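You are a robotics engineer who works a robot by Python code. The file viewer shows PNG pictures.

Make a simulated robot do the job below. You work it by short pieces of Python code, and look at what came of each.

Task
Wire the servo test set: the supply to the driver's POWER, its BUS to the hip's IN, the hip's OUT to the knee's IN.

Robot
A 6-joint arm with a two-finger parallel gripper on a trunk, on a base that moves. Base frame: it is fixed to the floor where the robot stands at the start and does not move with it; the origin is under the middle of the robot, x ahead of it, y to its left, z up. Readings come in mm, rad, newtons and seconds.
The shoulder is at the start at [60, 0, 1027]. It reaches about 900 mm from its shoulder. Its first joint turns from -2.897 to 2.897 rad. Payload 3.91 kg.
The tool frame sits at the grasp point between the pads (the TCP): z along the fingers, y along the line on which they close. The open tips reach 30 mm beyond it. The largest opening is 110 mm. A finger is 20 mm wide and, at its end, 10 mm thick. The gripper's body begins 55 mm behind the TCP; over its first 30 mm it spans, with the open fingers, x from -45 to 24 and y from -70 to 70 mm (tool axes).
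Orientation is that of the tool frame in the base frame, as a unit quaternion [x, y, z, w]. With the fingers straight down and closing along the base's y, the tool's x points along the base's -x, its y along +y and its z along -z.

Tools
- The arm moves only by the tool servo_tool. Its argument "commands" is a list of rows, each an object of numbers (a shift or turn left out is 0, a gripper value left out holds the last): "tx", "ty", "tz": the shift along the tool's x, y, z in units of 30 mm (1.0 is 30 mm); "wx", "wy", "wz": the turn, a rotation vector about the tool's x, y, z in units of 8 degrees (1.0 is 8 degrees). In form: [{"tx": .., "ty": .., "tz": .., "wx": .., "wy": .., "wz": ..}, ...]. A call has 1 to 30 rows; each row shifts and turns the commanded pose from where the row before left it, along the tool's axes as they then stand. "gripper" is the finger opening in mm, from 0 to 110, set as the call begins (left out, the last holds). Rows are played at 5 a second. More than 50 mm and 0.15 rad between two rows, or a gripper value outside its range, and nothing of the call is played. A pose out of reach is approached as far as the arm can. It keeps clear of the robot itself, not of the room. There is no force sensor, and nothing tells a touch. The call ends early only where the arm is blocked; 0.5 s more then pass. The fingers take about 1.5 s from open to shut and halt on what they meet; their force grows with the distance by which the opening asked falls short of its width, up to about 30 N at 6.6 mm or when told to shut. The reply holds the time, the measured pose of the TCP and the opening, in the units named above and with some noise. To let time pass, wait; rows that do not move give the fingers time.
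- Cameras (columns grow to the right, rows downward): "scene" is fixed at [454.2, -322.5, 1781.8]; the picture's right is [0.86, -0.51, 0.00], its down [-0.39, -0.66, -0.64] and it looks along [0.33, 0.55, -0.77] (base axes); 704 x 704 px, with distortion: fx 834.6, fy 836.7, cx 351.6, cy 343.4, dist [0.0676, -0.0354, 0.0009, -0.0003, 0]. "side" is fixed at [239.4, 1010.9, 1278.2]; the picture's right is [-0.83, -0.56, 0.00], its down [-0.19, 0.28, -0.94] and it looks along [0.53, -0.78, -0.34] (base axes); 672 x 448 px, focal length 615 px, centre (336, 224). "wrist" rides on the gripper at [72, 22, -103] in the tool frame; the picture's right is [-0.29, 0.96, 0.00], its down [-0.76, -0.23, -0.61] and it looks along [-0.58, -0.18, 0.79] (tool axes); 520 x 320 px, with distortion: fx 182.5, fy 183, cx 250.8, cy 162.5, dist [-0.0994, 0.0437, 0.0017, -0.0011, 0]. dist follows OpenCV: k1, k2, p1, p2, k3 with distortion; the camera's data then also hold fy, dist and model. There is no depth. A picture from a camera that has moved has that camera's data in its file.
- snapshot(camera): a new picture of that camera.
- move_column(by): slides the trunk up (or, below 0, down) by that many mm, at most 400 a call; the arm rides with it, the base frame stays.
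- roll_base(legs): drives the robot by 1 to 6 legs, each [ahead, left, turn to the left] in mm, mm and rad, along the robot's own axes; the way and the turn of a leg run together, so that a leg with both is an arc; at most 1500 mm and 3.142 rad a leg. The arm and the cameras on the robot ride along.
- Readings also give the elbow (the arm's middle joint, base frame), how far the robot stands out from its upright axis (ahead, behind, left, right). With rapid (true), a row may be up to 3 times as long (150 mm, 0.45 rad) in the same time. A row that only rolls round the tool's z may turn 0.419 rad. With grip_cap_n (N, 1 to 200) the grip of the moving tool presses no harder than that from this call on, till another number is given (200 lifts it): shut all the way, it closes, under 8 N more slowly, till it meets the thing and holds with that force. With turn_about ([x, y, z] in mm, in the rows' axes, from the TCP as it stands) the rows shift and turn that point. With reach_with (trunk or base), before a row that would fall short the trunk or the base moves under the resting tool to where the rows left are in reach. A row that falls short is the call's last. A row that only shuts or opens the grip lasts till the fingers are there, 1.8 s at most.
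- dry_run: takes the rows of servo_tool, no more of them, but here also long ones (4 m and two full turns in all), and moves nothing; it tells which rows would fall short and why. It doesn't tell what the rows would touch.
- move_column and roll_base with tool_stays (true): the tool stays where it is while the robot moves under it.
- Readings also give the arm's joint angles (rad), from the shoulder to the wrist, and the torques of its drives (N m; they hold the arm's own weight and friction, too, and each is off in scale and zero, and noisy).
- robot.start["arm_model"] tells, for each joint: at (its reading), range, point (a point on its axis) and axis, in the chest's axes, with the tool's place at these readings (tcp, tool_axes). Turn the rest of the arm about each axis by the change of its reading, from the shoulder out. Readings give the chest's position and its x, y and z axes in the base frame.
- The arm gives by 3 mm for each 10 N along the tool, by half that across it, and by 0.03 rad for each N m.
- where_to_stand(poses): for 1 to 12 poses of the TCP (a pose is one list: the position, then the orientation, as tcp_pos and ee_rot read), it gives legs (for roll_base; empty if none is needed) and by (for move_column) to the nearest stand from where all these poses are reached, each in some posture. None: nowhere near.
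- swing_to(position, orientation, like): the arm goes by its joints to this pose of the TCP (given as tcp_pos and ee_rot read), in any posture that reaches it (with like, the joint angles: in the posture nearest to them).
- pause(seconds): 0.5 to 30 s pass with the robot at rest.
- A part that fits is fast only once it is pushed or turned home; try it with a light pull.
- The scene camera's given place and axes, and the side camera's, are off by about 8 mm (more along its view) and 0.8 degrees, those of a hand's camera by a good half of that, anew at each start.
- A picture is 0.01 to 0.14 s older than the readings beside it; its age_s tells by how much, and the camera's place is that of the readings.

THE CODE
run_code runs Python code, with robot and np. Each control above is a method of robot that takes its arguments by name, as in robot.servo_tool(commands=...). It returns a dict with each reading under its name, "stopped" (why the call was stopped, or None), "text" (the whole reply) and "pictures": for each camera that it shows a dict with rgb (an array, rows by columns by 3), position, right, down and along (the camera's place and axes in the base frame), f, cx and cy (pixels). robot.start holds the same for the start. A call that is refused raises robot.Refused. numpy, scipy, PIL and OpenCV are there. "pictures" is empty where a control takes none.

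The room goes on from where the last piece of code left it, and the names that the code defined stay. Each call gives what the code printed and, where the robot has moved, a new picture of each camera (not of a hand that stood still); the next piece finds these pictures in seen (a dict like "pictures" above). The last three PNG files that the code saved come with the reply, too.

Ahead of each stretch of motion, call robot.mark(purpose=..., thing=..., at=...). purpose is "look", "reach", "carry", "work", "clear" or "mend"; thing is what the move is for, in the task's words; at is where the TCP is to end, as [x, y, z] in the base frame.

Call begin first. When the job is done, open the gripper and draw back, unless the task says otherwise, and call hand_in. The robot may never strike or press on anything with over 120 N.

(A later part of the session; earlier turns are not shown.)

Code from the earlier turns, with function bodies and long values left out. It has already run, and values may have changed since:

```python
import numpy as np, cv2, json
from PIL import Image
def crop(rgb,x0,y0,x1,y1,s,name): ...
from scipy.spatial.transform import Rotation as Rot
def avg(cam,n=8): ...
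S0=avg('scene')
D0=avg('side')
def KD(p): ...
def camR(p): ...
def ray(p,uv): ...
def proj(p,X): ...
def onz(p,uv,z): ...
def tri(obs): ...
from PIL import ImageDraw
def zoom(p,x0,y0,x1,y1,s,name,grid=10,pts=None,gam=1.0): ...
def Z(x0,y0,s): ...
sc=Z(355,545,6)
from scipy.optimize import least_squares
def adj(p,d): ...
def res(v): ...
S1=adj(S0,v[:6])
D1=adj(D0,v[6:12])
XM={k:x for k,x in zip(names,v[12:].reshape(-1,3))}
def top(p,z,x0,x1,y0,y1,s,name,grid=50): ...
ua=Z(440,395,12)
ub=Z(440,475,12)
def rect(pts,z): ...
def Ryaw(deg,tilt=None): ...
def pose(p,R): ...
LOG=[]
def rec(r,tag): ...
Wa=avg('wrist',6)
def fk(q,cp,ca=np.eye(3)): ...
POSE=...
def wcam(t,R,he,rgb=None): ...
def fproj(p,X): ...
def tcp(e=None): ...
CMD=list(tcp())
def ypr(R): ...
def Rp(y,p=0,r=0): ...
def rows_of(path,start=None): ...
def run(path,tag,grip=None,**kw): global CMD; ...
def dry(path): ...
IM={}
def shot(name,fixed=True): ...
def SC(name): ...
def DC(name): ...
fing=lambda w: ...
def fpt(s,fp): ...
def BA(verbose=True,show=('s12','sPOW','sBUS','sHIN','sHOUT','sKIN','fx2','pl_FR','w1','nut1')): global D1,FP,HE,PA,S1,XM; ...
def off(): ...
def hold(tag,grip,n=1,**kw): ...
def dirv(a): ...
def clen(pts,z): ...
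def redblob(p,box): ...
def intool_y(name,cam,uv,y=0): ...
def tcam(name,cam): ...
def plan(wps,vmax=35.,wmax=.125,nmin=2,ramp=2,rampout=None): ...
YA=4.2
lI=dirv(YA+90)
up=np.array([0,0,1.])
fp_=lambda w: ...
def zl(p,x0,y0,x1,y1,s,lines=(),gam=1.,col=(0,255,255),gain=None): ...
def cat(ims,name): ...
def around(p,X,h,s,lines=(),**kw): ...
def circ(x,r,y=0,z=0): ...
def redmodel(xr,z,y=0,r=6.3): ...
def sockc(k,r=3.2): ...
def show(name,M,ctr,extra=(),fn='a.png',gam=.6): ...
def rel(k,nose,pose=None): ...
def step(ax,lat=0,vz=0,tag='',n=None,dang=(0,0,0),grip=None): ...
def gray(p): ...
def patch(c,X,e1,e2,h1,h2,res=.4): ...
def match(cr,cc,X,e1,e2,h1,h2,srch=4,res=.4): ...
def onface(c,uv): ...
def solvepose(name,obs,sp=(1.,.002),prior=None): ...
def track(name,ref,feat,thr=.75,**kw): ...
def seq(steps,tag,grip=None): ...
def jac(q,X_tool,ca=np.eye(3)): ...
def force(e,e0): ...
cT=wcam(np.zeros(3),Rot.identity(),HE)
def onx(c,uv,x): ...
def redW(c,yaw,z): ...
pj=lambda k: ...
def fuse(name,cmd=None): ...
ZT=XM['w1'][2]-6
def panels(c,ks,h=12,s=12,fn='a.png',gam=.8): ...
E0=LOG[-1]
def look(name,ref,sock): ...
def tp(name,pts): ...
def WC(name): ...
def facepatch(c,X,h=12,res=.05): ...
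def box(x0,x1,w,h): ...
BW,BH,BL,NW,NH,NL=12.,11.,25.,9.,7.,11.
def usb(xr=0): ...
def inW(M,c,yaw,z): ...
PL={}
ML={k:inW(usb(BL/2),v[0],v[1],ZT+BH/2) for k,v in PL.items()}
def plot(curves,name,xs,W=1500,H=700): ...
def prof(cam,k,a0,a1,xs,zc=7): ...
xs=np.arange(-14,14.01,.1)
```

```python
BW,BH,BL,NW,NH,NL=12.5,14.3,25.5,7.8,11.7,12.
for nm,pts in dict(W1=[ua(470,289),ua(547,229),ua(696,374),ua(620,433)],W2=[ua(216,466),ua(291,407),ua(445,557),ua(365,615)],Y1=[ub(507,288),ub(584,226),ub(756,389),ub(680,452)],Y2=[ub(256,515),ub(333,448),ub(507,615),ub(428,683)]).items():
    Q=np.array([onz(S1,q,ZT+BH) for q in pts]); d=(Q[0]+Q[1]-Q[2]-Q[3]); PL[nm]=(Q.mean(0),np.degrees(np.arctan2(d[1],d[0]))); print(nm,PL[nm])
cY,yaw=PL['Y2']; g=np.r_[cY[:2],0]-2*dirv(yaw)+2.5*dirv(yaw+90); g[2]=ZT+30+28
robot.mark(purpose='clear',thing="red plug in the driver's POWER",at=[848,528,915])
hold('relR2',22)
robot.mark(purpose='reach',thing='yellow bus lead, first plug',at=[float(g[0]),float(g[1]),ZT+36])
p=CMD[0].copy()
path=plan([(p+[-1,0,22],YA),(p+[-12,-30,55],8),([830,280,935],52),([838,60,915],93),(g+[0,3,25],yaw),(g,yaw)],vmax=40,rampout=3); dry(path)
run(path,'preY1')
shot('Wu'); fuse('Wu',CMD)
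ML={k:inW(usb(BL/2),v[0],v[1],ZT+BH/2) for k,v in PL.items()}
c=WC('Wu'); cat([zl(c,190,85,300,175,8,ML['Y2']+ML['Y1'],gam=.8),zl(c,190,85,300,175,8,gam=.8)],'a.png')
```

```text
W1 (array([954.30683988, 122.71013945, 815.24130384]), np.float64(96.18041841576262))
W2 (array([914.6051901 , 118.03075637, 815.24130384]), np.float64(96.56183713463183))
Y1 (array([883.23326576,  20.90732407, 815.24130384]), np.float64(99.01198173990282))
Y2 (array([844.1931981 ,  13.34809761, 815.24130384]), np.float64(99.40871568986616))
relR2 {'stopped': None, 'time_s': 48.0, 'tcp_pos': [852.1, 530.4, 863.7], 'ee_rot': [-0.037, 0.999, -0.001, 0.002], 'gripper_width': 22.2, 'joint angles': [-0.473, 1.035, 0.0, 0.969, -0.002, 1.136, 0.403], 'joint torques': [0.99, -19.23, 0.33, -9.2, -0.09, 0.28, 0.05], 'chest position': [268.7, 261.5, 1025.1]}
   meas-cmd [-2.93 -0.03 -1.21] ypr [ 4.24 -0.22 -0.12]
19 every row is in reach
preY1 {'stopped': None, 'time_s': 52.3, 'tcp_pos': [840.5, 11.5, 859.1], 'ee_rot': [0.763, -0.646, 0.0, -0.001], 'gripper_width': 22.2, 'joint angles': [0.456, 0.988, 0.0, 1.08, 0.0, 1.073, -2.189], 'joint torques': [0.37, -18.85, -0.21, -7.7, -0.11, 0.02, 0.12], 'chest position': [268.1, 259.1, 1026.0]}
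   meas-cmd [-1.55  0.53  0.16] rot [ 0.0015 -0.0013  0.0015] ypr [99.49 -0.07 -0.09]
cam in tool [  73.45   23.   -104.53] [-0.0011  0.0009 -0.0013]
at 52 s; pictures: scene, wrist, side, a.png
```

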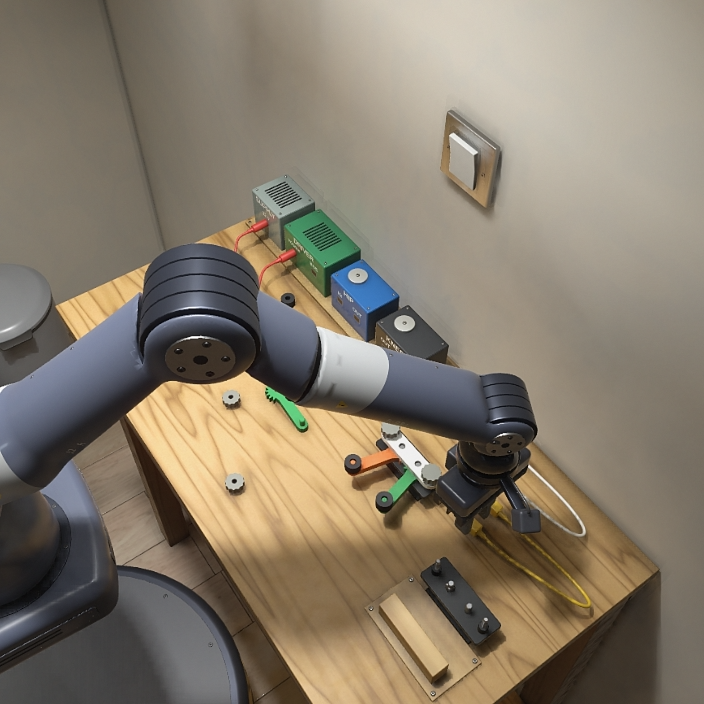

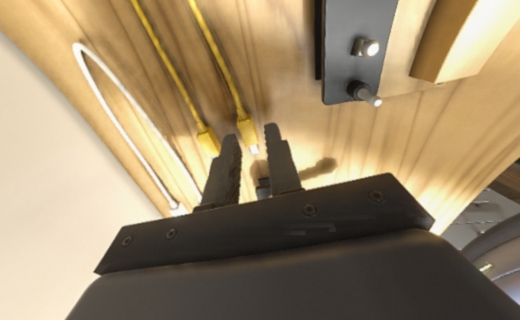

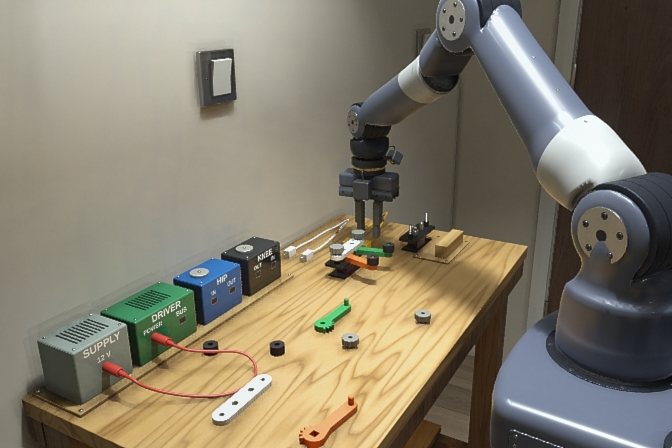

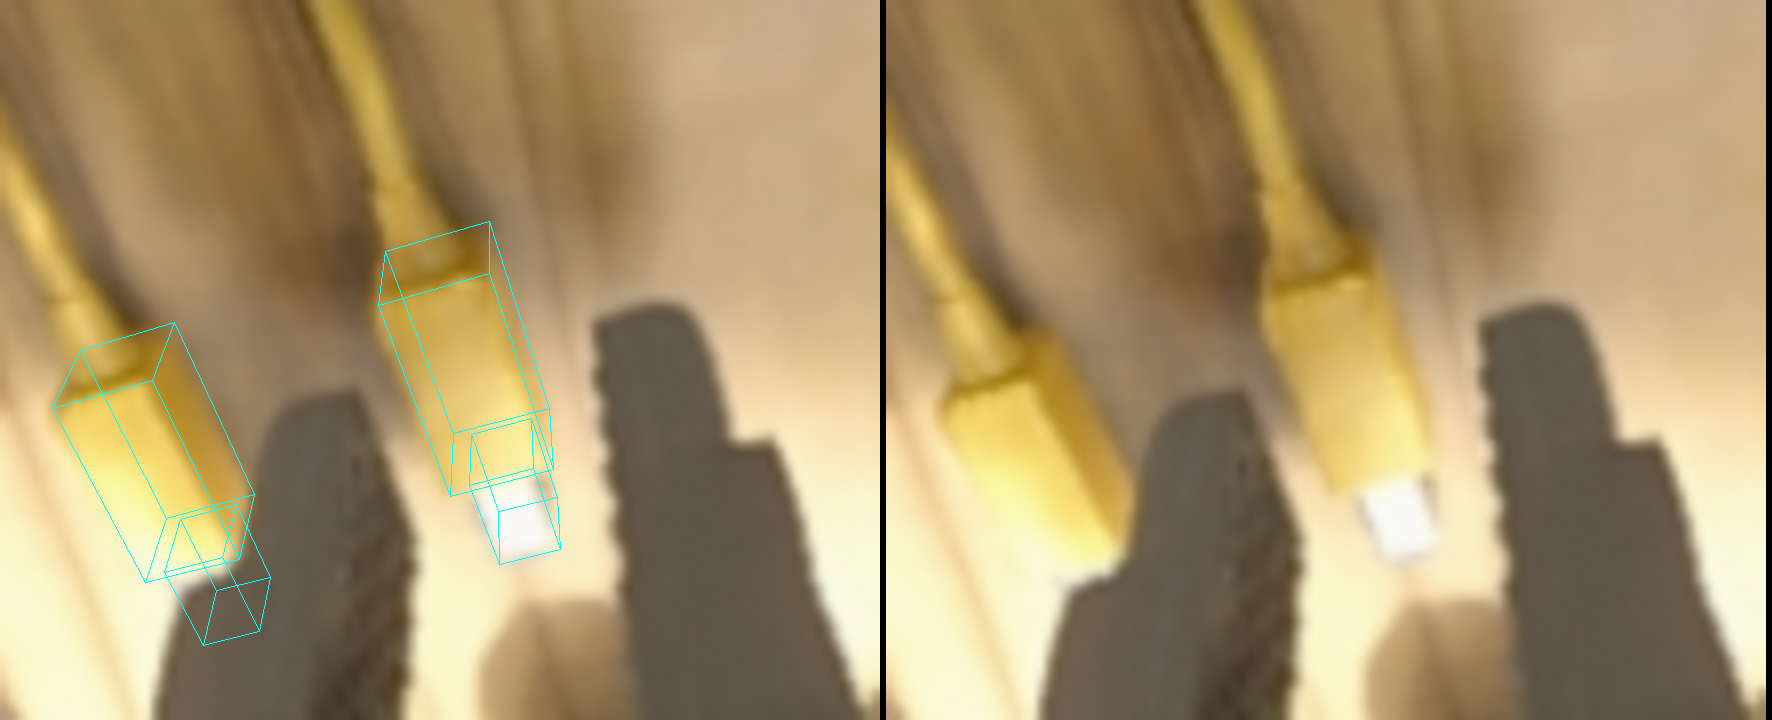

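```python
def flick(c,yaw,tag,l0=2.5,h0=6.3,dz=0):
    l=dirv(yaw+90); b=np.r_[c[:2],0]-2*dirv(yaw)+l0*l; b[2]=ZT+30+h0+dz; R=Rp(yaw); p=CMD[0].copy()
    pts=[p+(b-p)*f for f in(.35,.75,1.)]+[b+a*l+z*up for a,z in[(1.5,.5),(4,3),(7,6),(10,8),(13,9),(16,9.4)]]
    return run([(q,R) for q in pts],tag)
robot.mark(purpose='work',thing='yellow bus plug, roll it flat to match the socket',at=[float(x) for x in np.r_[cY[:2],ZT+45.7]+18.5*dirv(yaw+90)])
flick(cY,yaw,'flickY')
shot('Wv'); fuse('Wv',CMD)
def usbF(xr=0): return box(xr,xr-BL,BH,BW)+box(xr-BL,xr-BL-NL,NH,NW)
cF=cY+13.4*dirv(yaw+90); M=inW(usbF(BL/2),cF,yaw,ZT+BW/2)
c=WC('Wv'); cat([zl(c,190,85,300,175,8,M,gam=.8),zl(c,190,85,300,175,8,gam=.8)],'a.png')
```

```text
flickY {'stopped': None, 'time_s': 54.5, 'tcp_pos': [824.4, 8.1, 846.1], 'ee_rot': [0.763, -0.646, 0.0, -0.001], 'gripper_width': 22.2, 'joint angles': [0.473, 0.983, 0.0, 1.138, 0.0, 1.021, -2.206], 'joint torques': [1.07, -18.87, 0.25, -8.2, -0.16, 0.22, 0.11], 'chest position': [268.1, 259.1, 1026.0]}
   meas-cmd [-1.87 -0.25 -0.54] rot [ 0.0015 -0.0013  0.0015] ypr [99.49 -0.07 -0.09]
cam in tool [  74.39   21.63 -104.83] [-0.002   0.0026 -0.0003]
at 55 s; pictures: scene, wrist, side, a.png
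```

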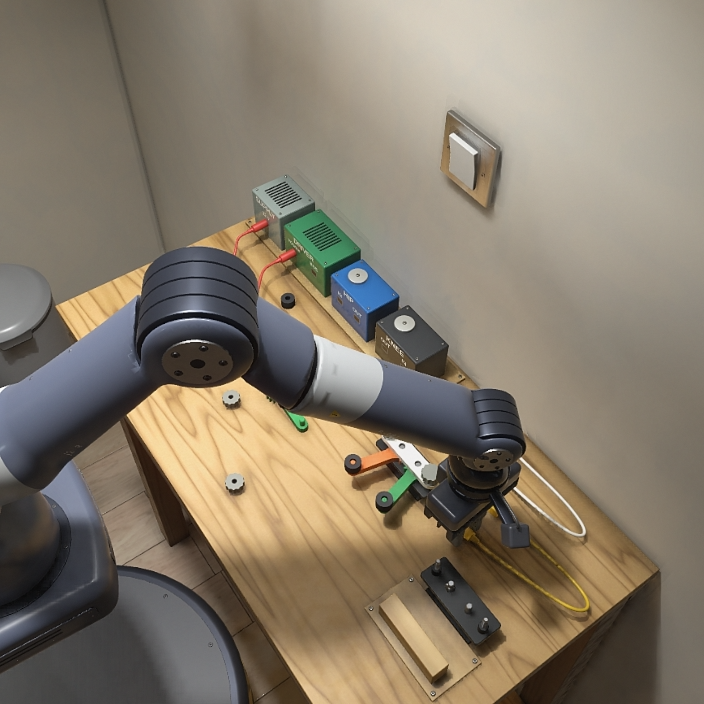

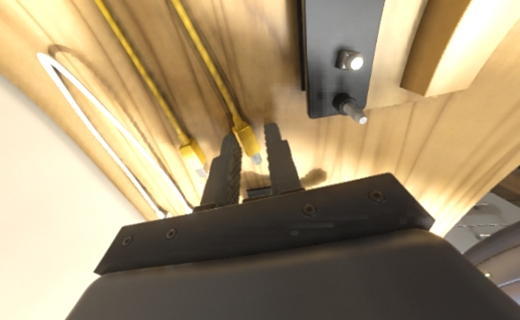

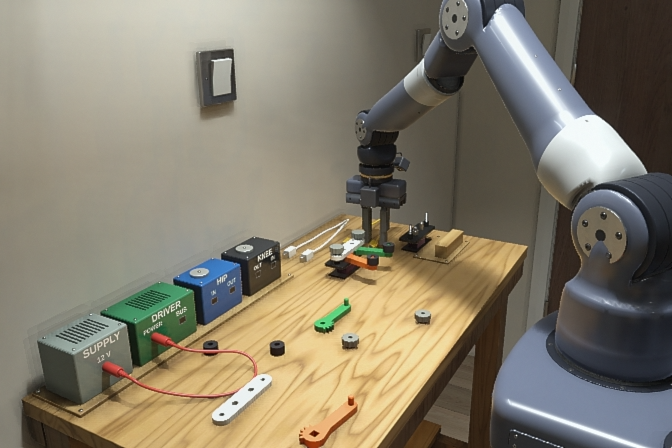

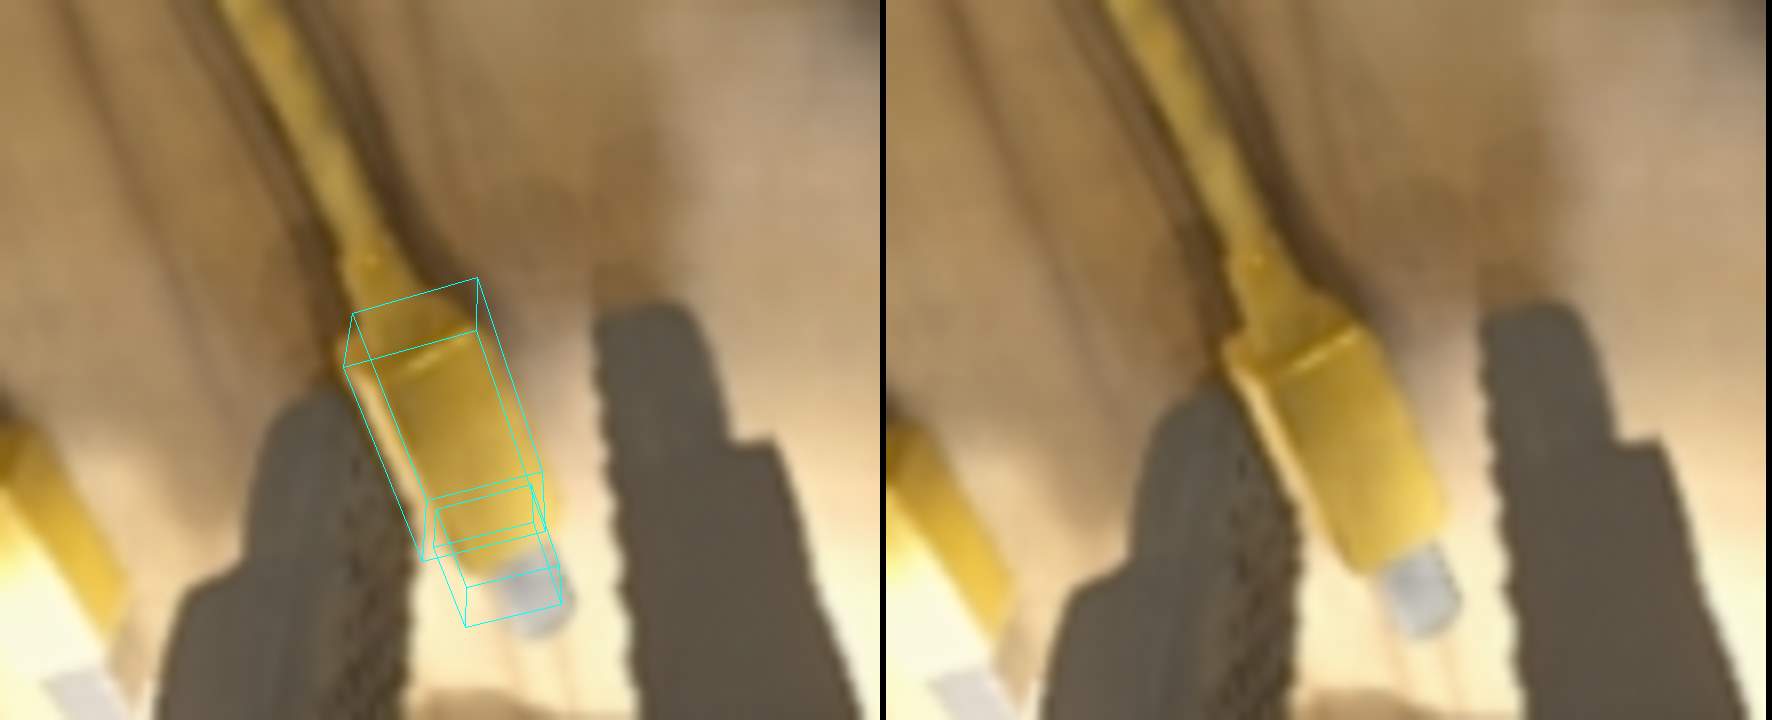

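```python
q1=Z(190,85,8)
def plugR(yaw,pitch,roll): return Rot.from_euler('ZYX',[yaw,pitch,roll],degrees=True)
# plug frame: x to the nose, y left, z up (as it stood); centre of the body at 0
hx,hy,hz=BL/2-.4,BW/2-.3,BH/2-.3
def fitplug(c,obs,x0,ground=True,dims=(BW,BH),prior=None):
    def f(v):
        R=plugR(*v[3:6]); r=[(fproj(cc,v[:3]+R.apply(X))[0]-uv)/.4 for cc,X,uv in obs]
        if ground:
            zs=[(v[:3]+R.apply([0,a*dims[0]/2,b*dims[1]/2]))[2] for a in(1,-1) for b in(1,-1)]; r.append([(min(zs)-ZT)/.6,v[4]/2])
        return np.concatenate(r)
    s=least_squares(f,x0); print(s.x.round(2),'res',s.fun.round(1)); return s.x
obs=[(c,[-hx,-hy,hz],q1(386,378)),(c,[-hx,hy,hz],q1(473,326)),(c,[-hx,-hy,-hz],q1(341,341)),(c,[-hx,hy,-hz],q1(428,291)),(c,[hx,-hy,hz],q1(476,580)),(c,[hx,hy,hz],q1(564,524))]
v=fitplug(c,obs,np.r_[cF[:2],810,105,0,-25])
def plugM(v,M): R=plugR(*v[3:6]); return [v[:3]+R.apply(m*[-1,1,1]) for m in M]
M=plugM(v,usb(BL/2)); t,R=POSE['Wv']
print('pad tip edge',tp('Wv',[[10,-11.6,29.8],[-10,-11.6,29.8]]).round(1),'in plug frame',plugR(*v[3:6]).inv().apply(tp('Wv',[[10,-11.6,29.8],[-10,-11.6,29.8]])-v[:3]).round(1))
cat([zl(c,215,105,285,175,9,M,gam=.8),around(SC('Wv'),v[:3],18,16,M,gam=.7),around(SC('Wv'),v[:3],18,16,gam=.7)],'a.png')
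```

```text
[830.56  10.78 810.33 103.51  -1.63 -25.95] res [-1.8  1.1  2.9 -0.7 -1.1  1.8  1.3  0.8 -1.3 -1.6  0.  -1.5  0.4 -0.8]
pad tip edge [[838.   -0.4 817.1]
 [834.7  19.3 817.1]] in plug frame [[-12.4  -7.3   4.4]
 [  7.5  -8.3   3.3]]
at 55 s; pictures: a.png
```

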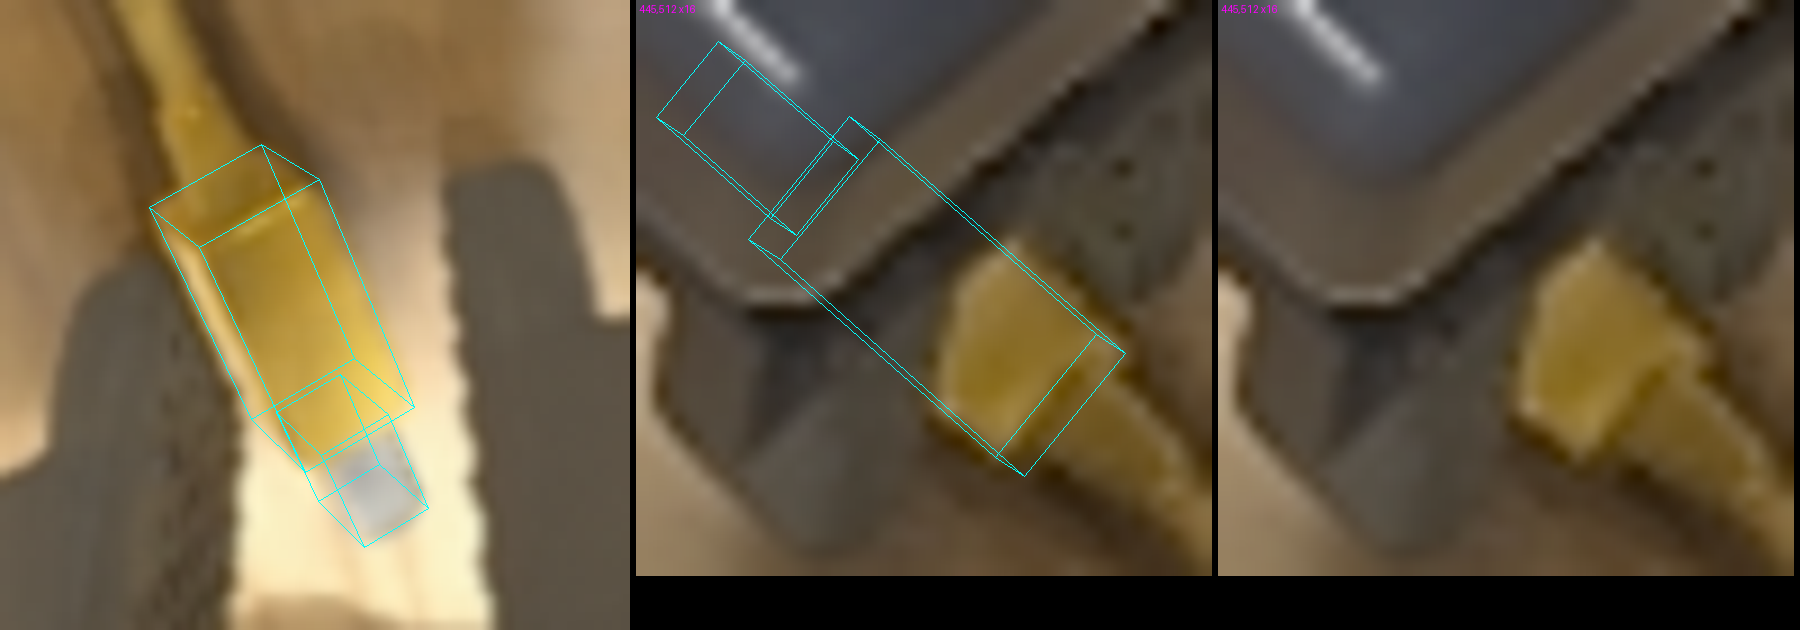

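```python
zoom(c,295,85,385,135,14,'a.png',gam=.7)
X,e=tri([(c,(310.5,118)),(S1,sc(545,70))]); print('plate corner',X,e)
l=dirv(yaw+90)
for a in(0,11,14): print(a,(CMD[0]+a*l+Rp(yaw).apply(np.array([[10,27,0],[10,22,28]]))).round(1))
```

```text
plate corner [782.70419243 -13.41072407 833.47448857] [0.3, 0.3]
0 [[801.3  -5.9 846.6]
 [806.2  -5.1 818.6]]
11 [[790.4  -7.7 846.6]
 [795.3  -6.9 818.6]]
14 [[787.5  -8.2 846.6]
 [792.4  -7.4 818.6]]
at 55 s; pictures: a.png
```

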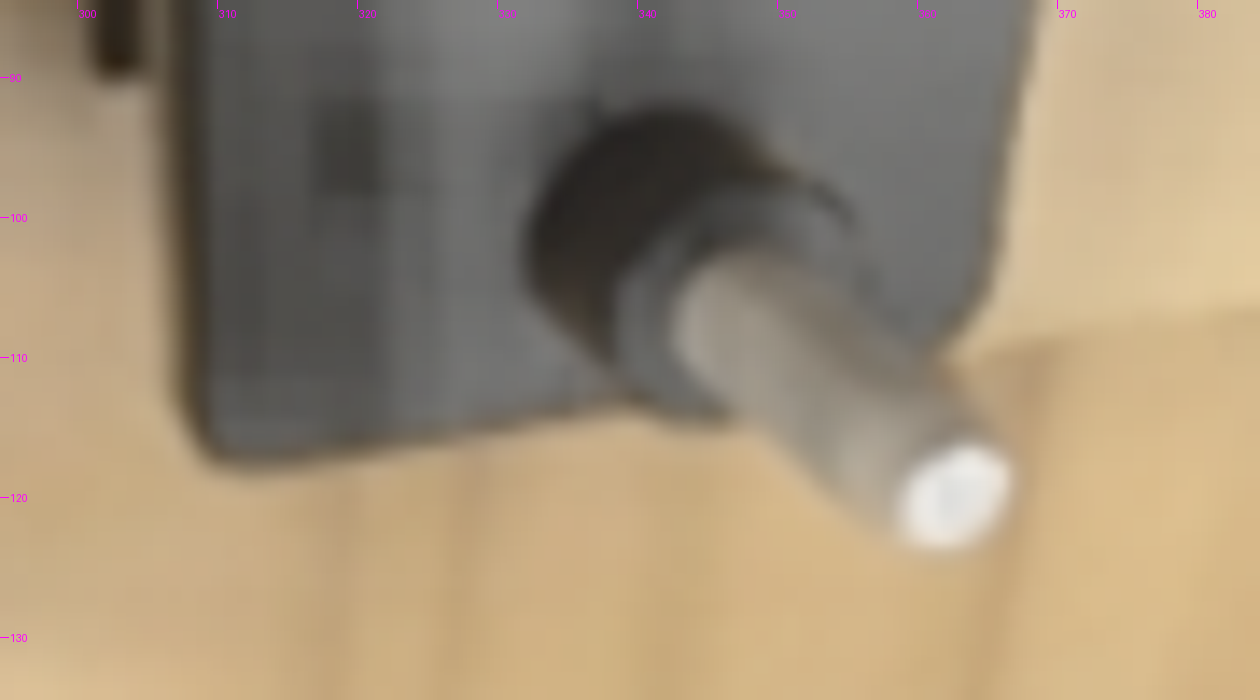

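```python
l=dirv(yaw+90); p=CMD[0].copy()
robot.mark(purpose='work',thing='yellow bus plug, roll it flat to match the socket',at=[float(x) for x in p+11*l+2*up])
run([(p+a*l+z*up,CMD[1]) for a,z in[(2,1.),(4.5,1.7),(7.5,2.),(11,2.)]],'flickY2')
shot('Ww'); fuse('Ww',CMD); c=WC('Ww')
M=inW(usbF(BL/2),np.array([821,9.]),103,ZT+BW/2)
cat([zl(c,190,95,300,185,8,M,gam=.8),zl(c,190,95,300,185,8,gam=.8)],'a.png')
```

```text
flickY2 {'stopped': None, 'time_s': 55.7, 'tcp_pos': [814.8, 6.6, 848.3], 'ee_rot': [0.763, -0.646, 0.0, -0.001], 'gripper_width': 22.2, 'joint angles': [0.483, 0.958, 0.0, 1.18, 0.0, 1.002, -2.217], 'joint torques': [0.83, -18.06, 0.24, -7.97, -0.1, 0.13, 0.05], 'chest position': [268.0, 259.1, 1026.0]}
   meas-cmd [-0.62  0.05 -0.34] rot [ 0.0015 -0.0013  0.0015] ypr [99.49 -0.07 -0.09]
cam in tool [  73.55   23.62 -103.03] [-0.0023  0.0027 -0.0004]
at 56 s; pictures: scene, wrist, side, a.png
```

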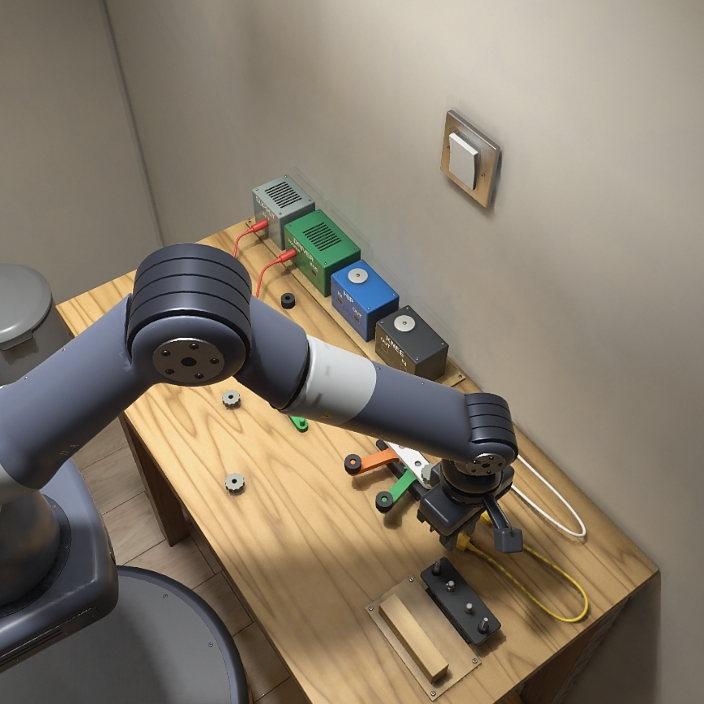

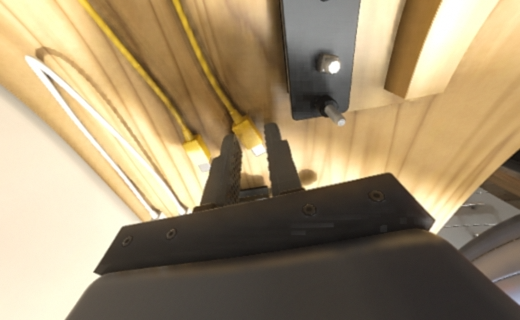

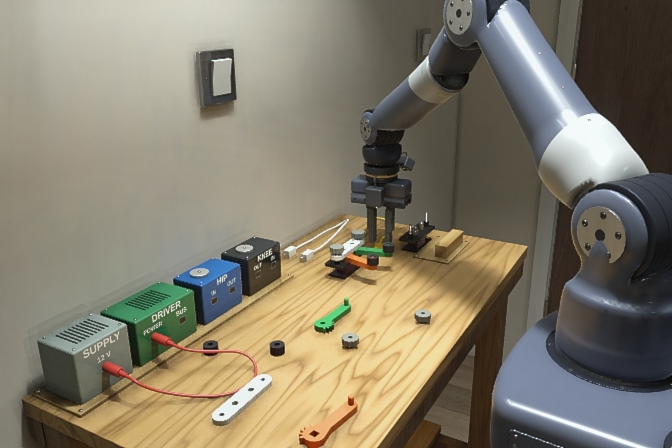

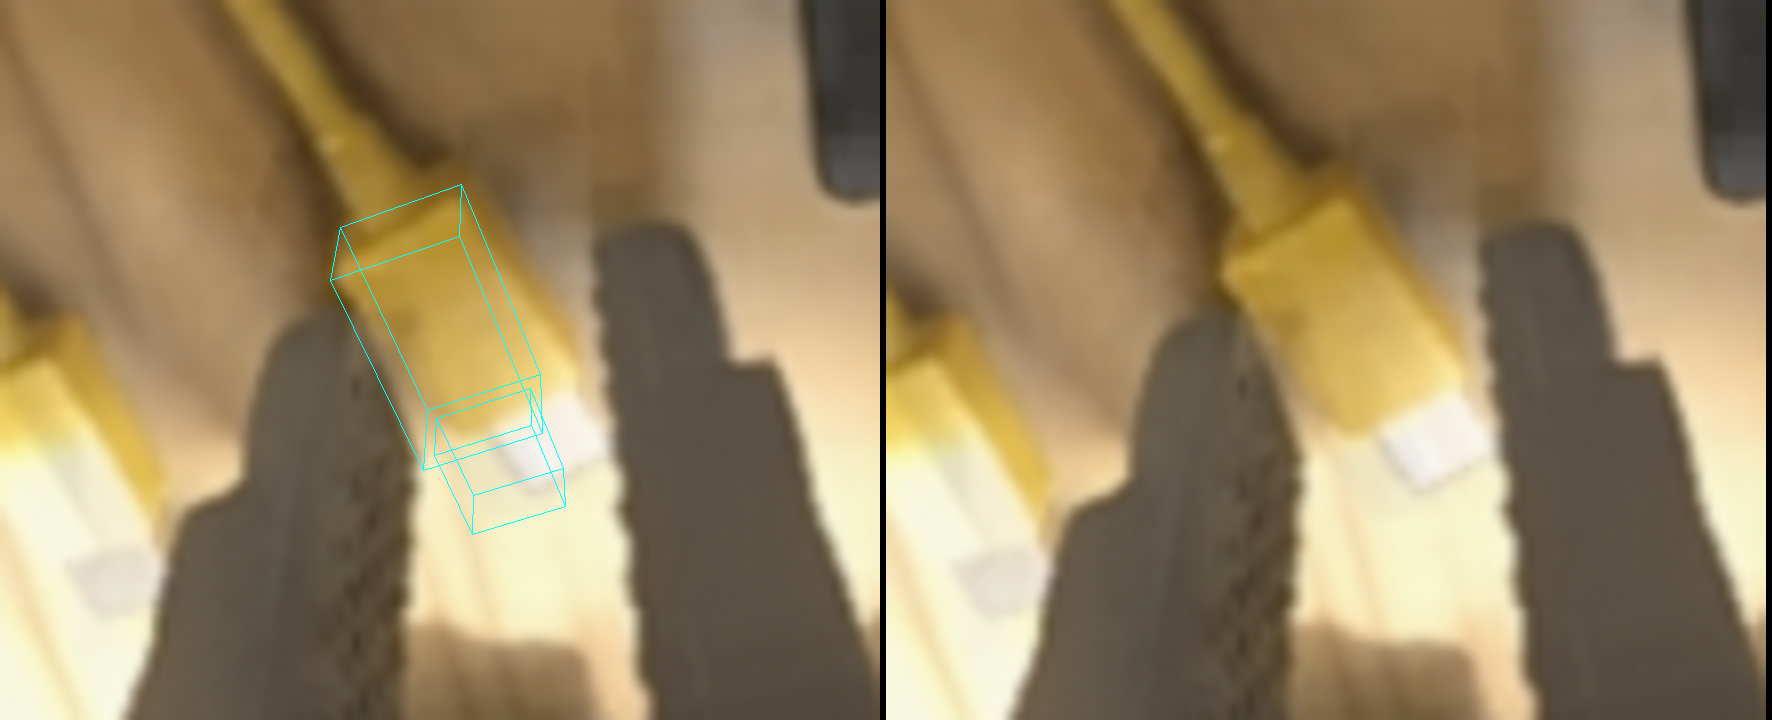

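```python
q2=Z(190,95,8); fy,fz=BH/2-.3,BW/2-.3
obs=[(c,[-hx,-fy,fz],q2(333,271)),(c,[-hx,fy,fz],q2(453,198)),(c,[-hx,fy,-fz],q2(453,151)),(c,[hx,-fy,fz],q2(459,440)),(c,[hx,fy,fz],q2(573,378))]
v=fitplug(c,obs,np.r_[820,8,807,115,0,0],dims=(BH,BW))
M=plugM(v,usbF(BL/2))
M1=inW(usbF(BL/2),np.array([870,18.5]),99,ZT+BW/2)
cat([zl(c,170,105,280,185,9,M+M1,gam=1.2),around(SC('Ww'),v[:3]+[25,0,0],30,12,M+M1,gam=.7)],'a.png')
```

```text
[818.83   4.92 807.74 113.13   0.86  -2.29] res [ 1.2 -1.6 -0.5  0.6 -1.2  0.7  1.2 -0.7 -0.7  0.9  0.5  0.4]
at 56 s; pictures: a.png
```

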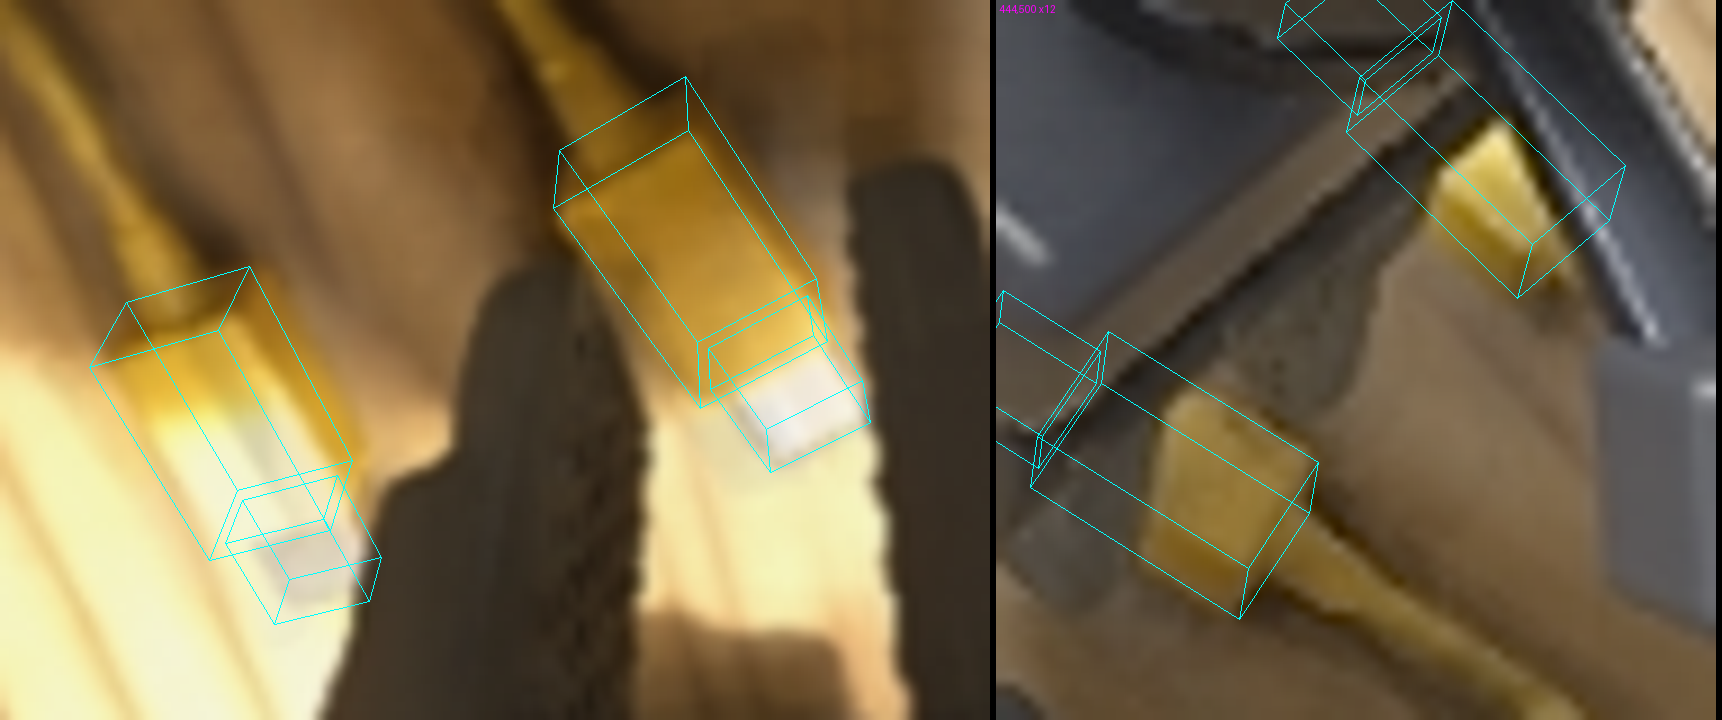

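```python
yaw=113.1; g=np.r_[v[:2],0]-3.3*dirv(yaw); g[2]=832.4; g[0]+=.5
robot.mark(purpose='reach',thing='yellow bus lead, first plug',at=[float(x) for x in g])
run(plan([(g+[0,0,14],yaw-1),(g,yaw)],vmax=9,ramp=1),'downY1')
hold('gripY1',0)
shot('Wx'); fuse('Wx',CMD)
show('Wx',[m+[0,0,25.] for m in usbF(9.5)],[-6,0,24])
```

```text
downY1 {'stopped': None, 'time_s': 58.0, 'tcp_pos': [821.2, 0.6, 832.6], 'ee_rot': [0.834, -0.552, -0.001, 0.0], 'gripper_width': 22.2, 'joint angles': [0.485, 1.005, 0.0, 1.141, -0.002, 0.995, -2.454], 'joint torques': [0.39, -18.38, 0.24, -7.89, -0.16, 0.23, 0.15], 'chest position': [268.1, 259.0, 1026.0]}
   meas-cmd [ 0.58 -1.29  0.2 ] rot [ 0.0011  0.0017 -0.0017] ypr [113.    -0.1    0.06]
gripY1 {'stopped': None, 'time_s': 58.6, 'tcp_pos': [821.3, 1.0, 832.9], 'ee_rot': [0.834, -0.552, -0.001, 0.001], 'gripper_width': 15.0, 'joint angles': [0.485, 1.005, 0.0, 1.141, -0.003, 0.997, -2.454], 'joint torques': [0.91, -18.42, 0.4, -7.53, -0.13, 0.14, 0.1], 'chest position': [268.1, 259.0, 1026.0]}
   meas-cmd [ 0.68 -0.89  0.5 ] ypr [113.    -0.03   0.16]
cam in tool [  71.62   23.11 -104.88] [-0.0009 -0.0002 -0.0007]
at 59 s; pictures: scene, wrist, side, a.png
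```

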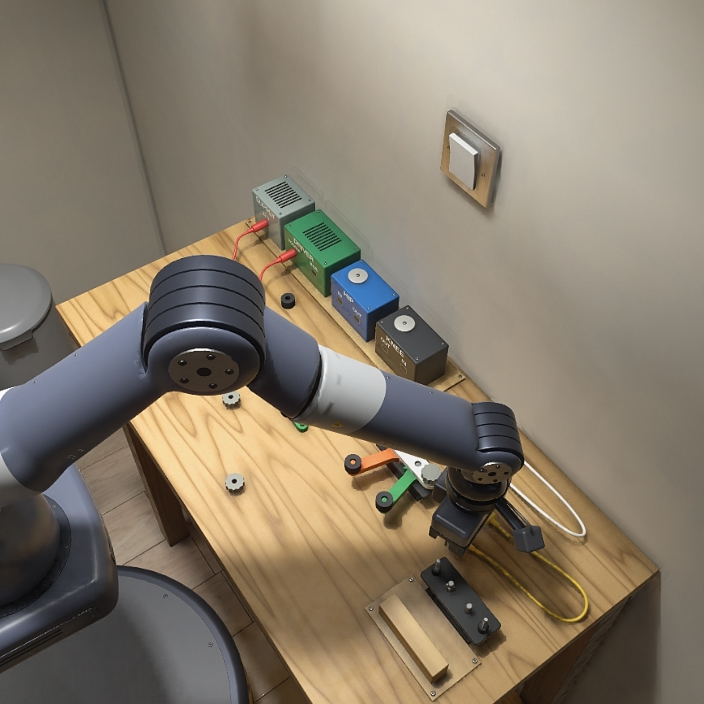

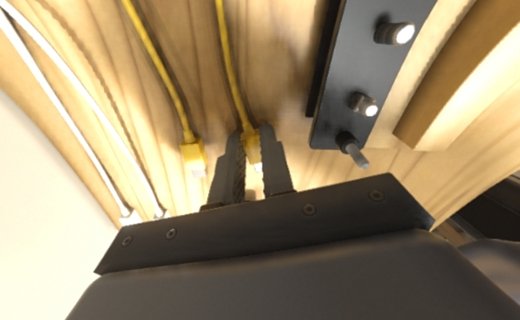

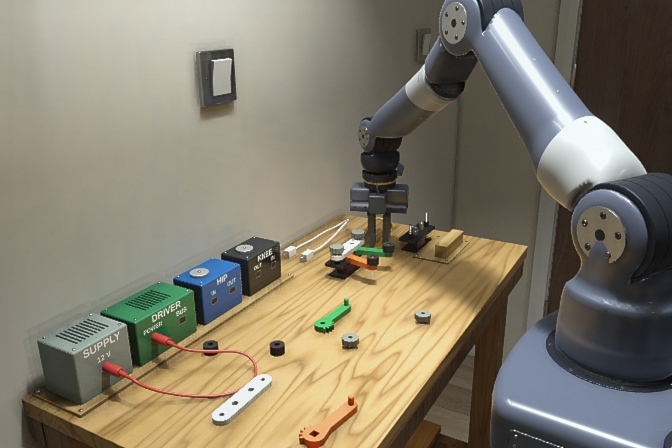

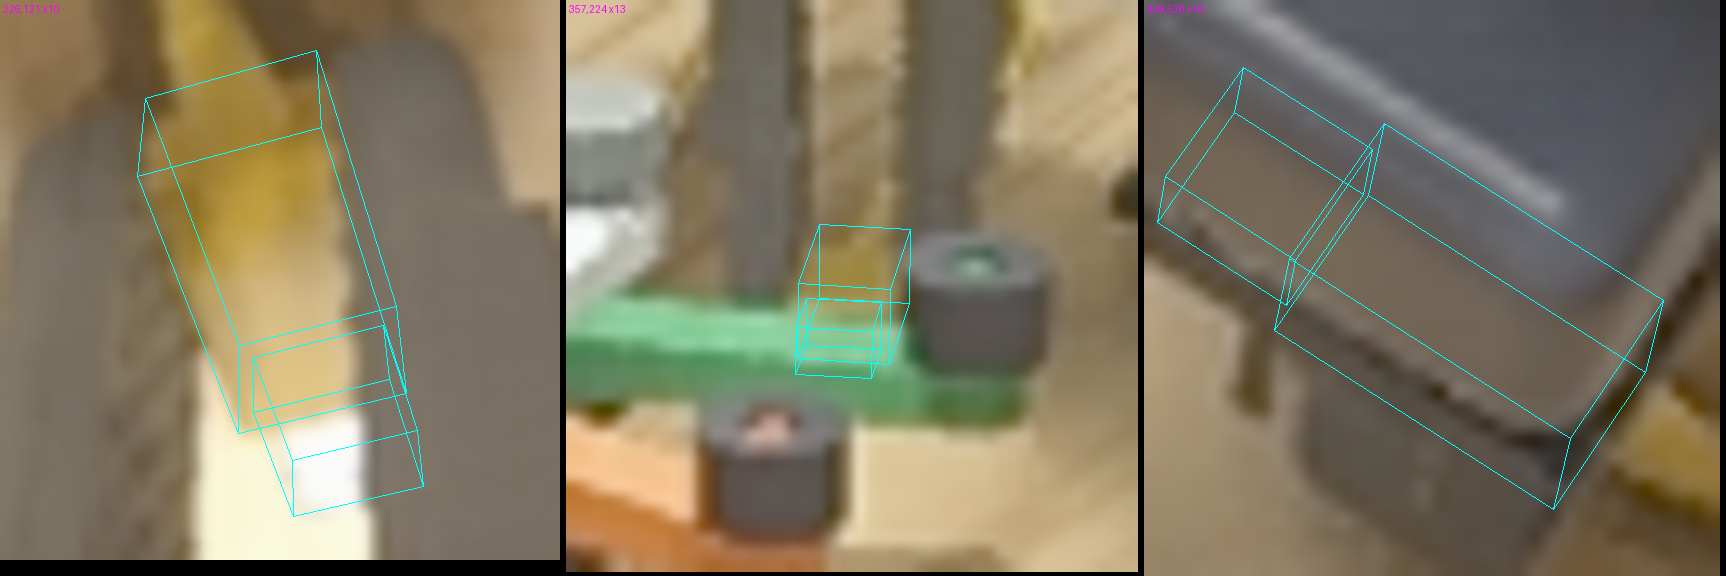

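```python
wps=[([830,16,930],111),([846,48,1110],102),([838,62,1195],96),([788,80,1242],85),([728,135,1242],68),([709,198,1218],60)]
path=plan(wps,vmax=29,ramp=2,rampout=5); dry(path)
robot.mark(purpose='carry',thing="yellow bus lead, first plug to the driver's BUS",at=[845,473,864])
run(path,'liftY1')
for i in range(3): robot.snapshot(camera='side')
shot('Wy'); fuse('Wy',CMD)
X=CMD[0]-42*dirv(60)-350*up
cat([around(DC('Wy'),X,30,9,gam=.8),around(SC('Wy'),X,30,9,gam=.8),around(WC('Wy'),X,30,9,gam=.8)],'a.png')
show('Wy',[m+[0,0,25.] for m in usbF(9.5)],[-6,0,24],fn='b.png')
```

```text
25 every row is in reach
liftY1 {'stopped': None, 'time_s': 64.0, 'tcp_pos': [708.8, 199.3, 1218.4], 'ee_rot': [-0.501, 0.865, 0.0, -0.002], 'gripper_width': 15.0, 'joint angles': [0.159, 0.218, 0.0, 1.159, -0.003, 1.766, -1.208], 'joint torques': [1.53, -9.76, 0.14, -10.08, -0.03, 0.08, 0.05], 'chest position': [268.2, 260.5, 1026.4]}
   meas-cmd [-0.2  1.3  0.4] rot [-0.002   0.0035  0.0028] ypr [60.16  0.2   0.11]
cam in tool [  73.77   22.88 -103.  ] [-0.0007  0.0017 -0.0022]
at 66 s; pictures: scene, wrist, side, a.png, b.png
```

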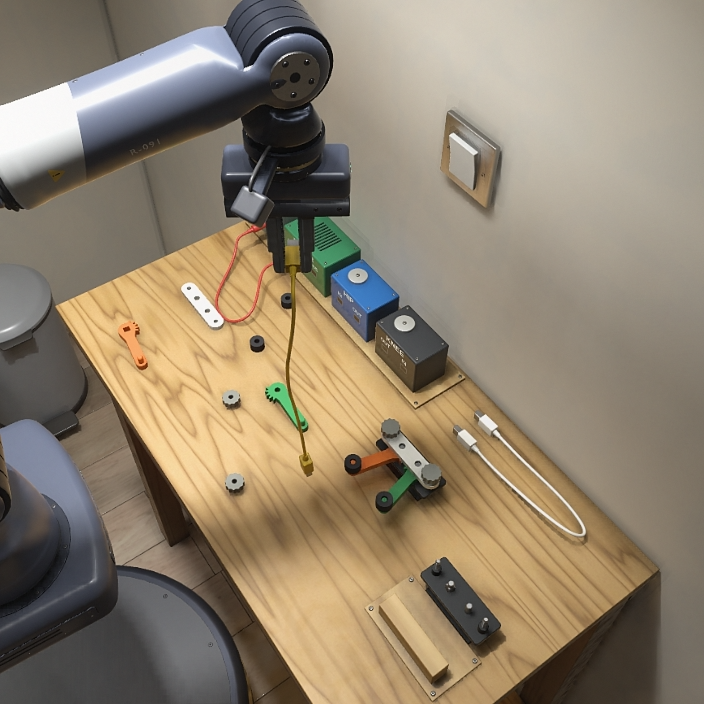

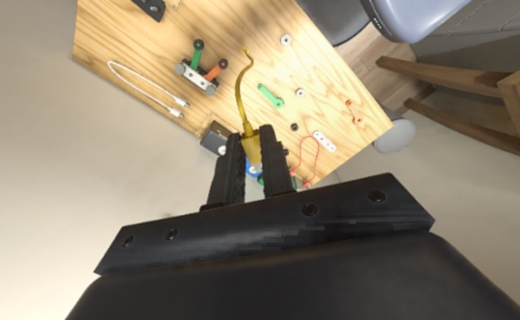

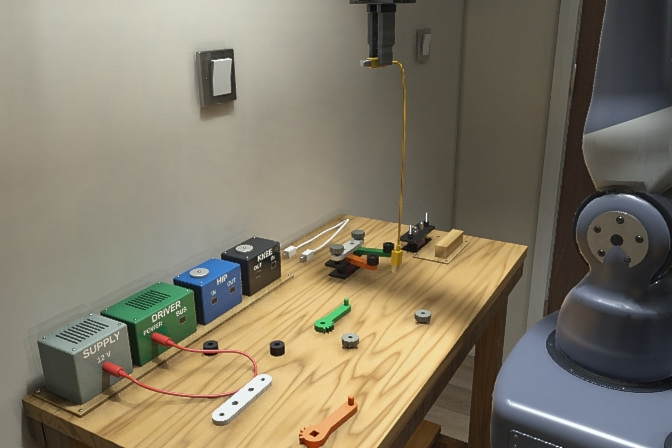

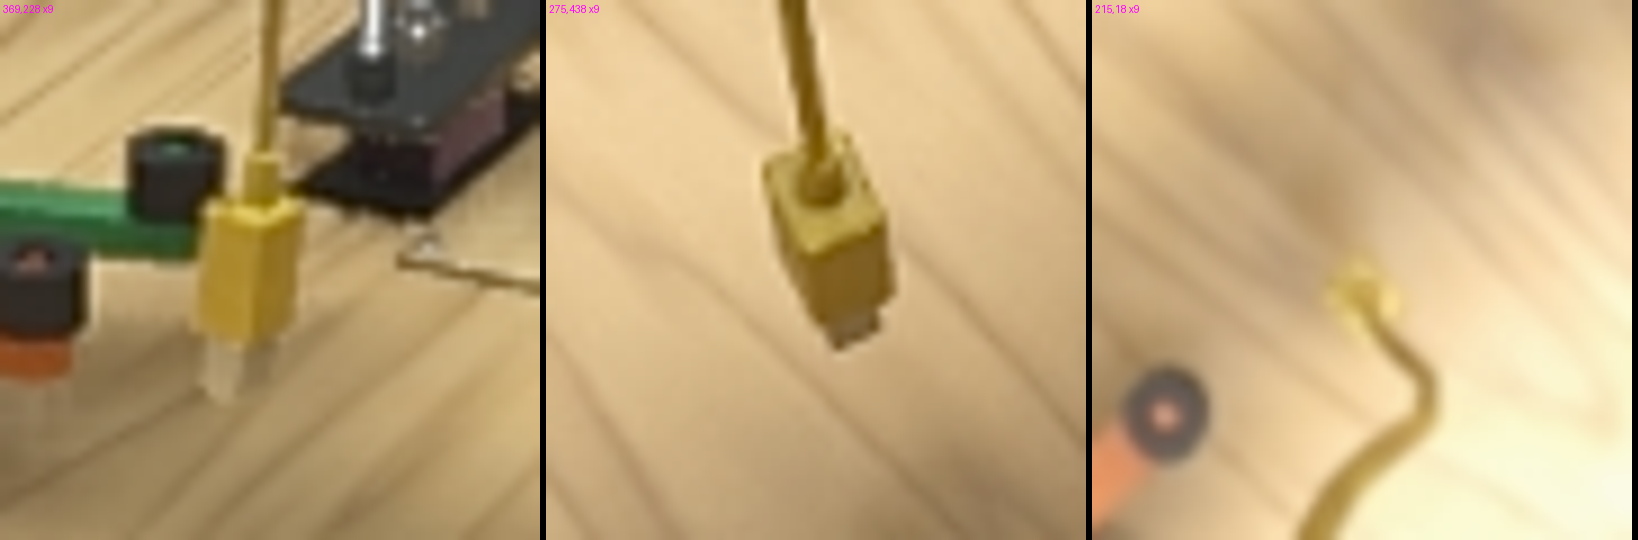

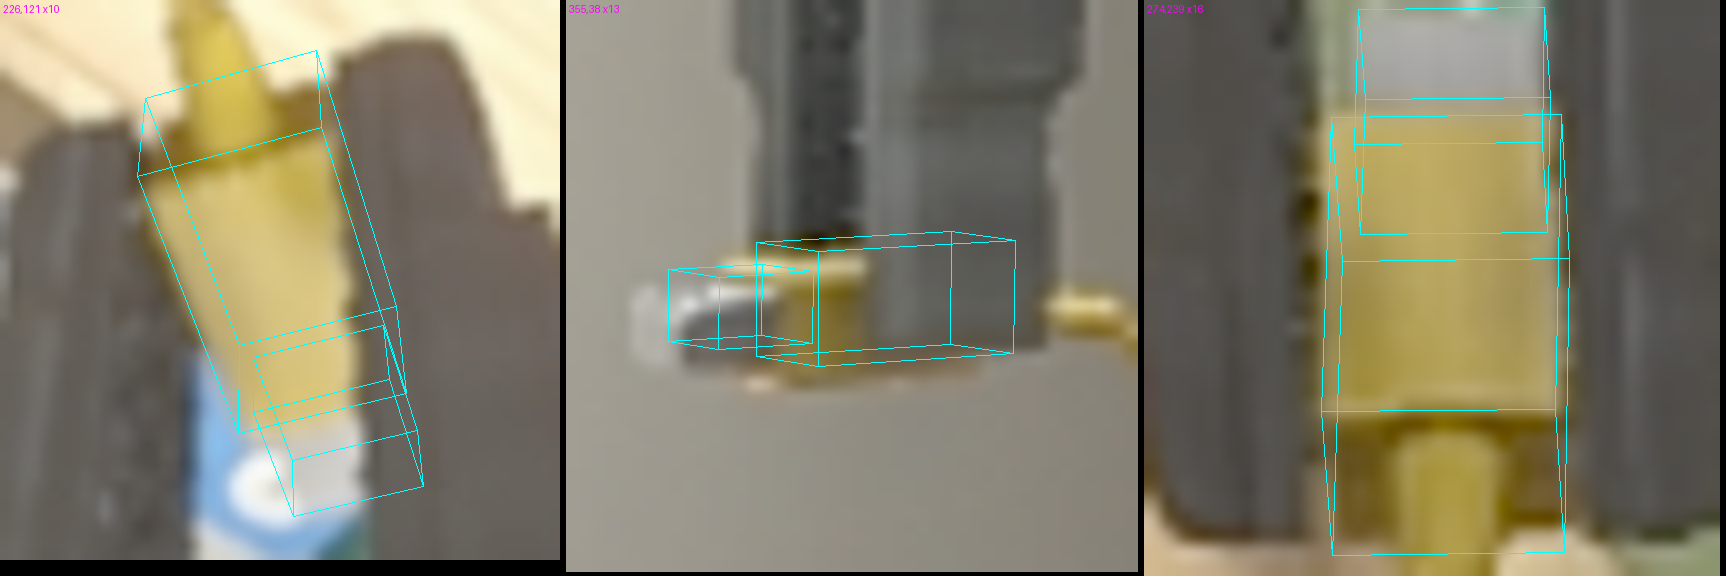

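```python
sP=Z(275,438,9); dP=Z(369,228,9)
Xb,e=tri([(S1,sP(826-546,190)),(D1,dP(257,211))]); print('free rear centre',Xb,e, 'rel tcp',Xb-POSE['Wy'][0])
Q=np.array([onz(S1,sP(x-546,y),Xb[2]) for x,y in[(763,165),(846,132),(890,213),(810,252)]])
for i in range(4): d=Q[(i+1)%4]-Q[i]; print(round(np.linalg.norm(d),1),round(np.degrees(np.arctan2(d[1],d[0])),1))
print('nose',tri([(S1,sP(853-546,325)),(D1,dP(240,392))]))
BW,BH=12.,15.
def fingM(w): 
    L=[]
    for s in(1,-1):
        y0=s*(w/2+FP[1]); y1=s*(w/2+FP[1]+9.5); L+=[np.array([[9.7,y0,0],[9.7,y0,29.8],[-9.7,y0,29.8],[-9.7,y0,0]]),np.array([[9.7,y1,3],[9.7,y1,29.8],[-9.7,y1,29.8],[-9.7,y1,3]])]
    return L
def show2(name,M,ctr,extra=(),fn='a.png',gam=.7,hs=((30,10),(19,16),(22,14))):
    L=[tp(name,m) for m in M]+list(extra); X=tp(name,[ctr])
    cat([around(cc,X,*h,L,gam=gam) for cc,h in zip((WC(name),DC(name),SC(name)),hs)],fn)
show2('Wy',[m+[0,0,26.8] for m in usbF(7.6)]+fingM(15),[-8,0,25])
show2('Wy',[],[-8,0,25],fn='b.png')
```

```text
free rear centre [690.87752598 165.72287058 882.02427762] [0.4, 0.4] rel tcp [ -17.23411732  -33.0871101  -336.24494402]
12.6 -6.1
14.5 -94.6
12.5 178.4
15.5 85.7
nose (array([693.53593129, 165.12168095, 844.22714213]), [0.1, 0.1])
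at 66 s; pictures: a.png, b.png
```

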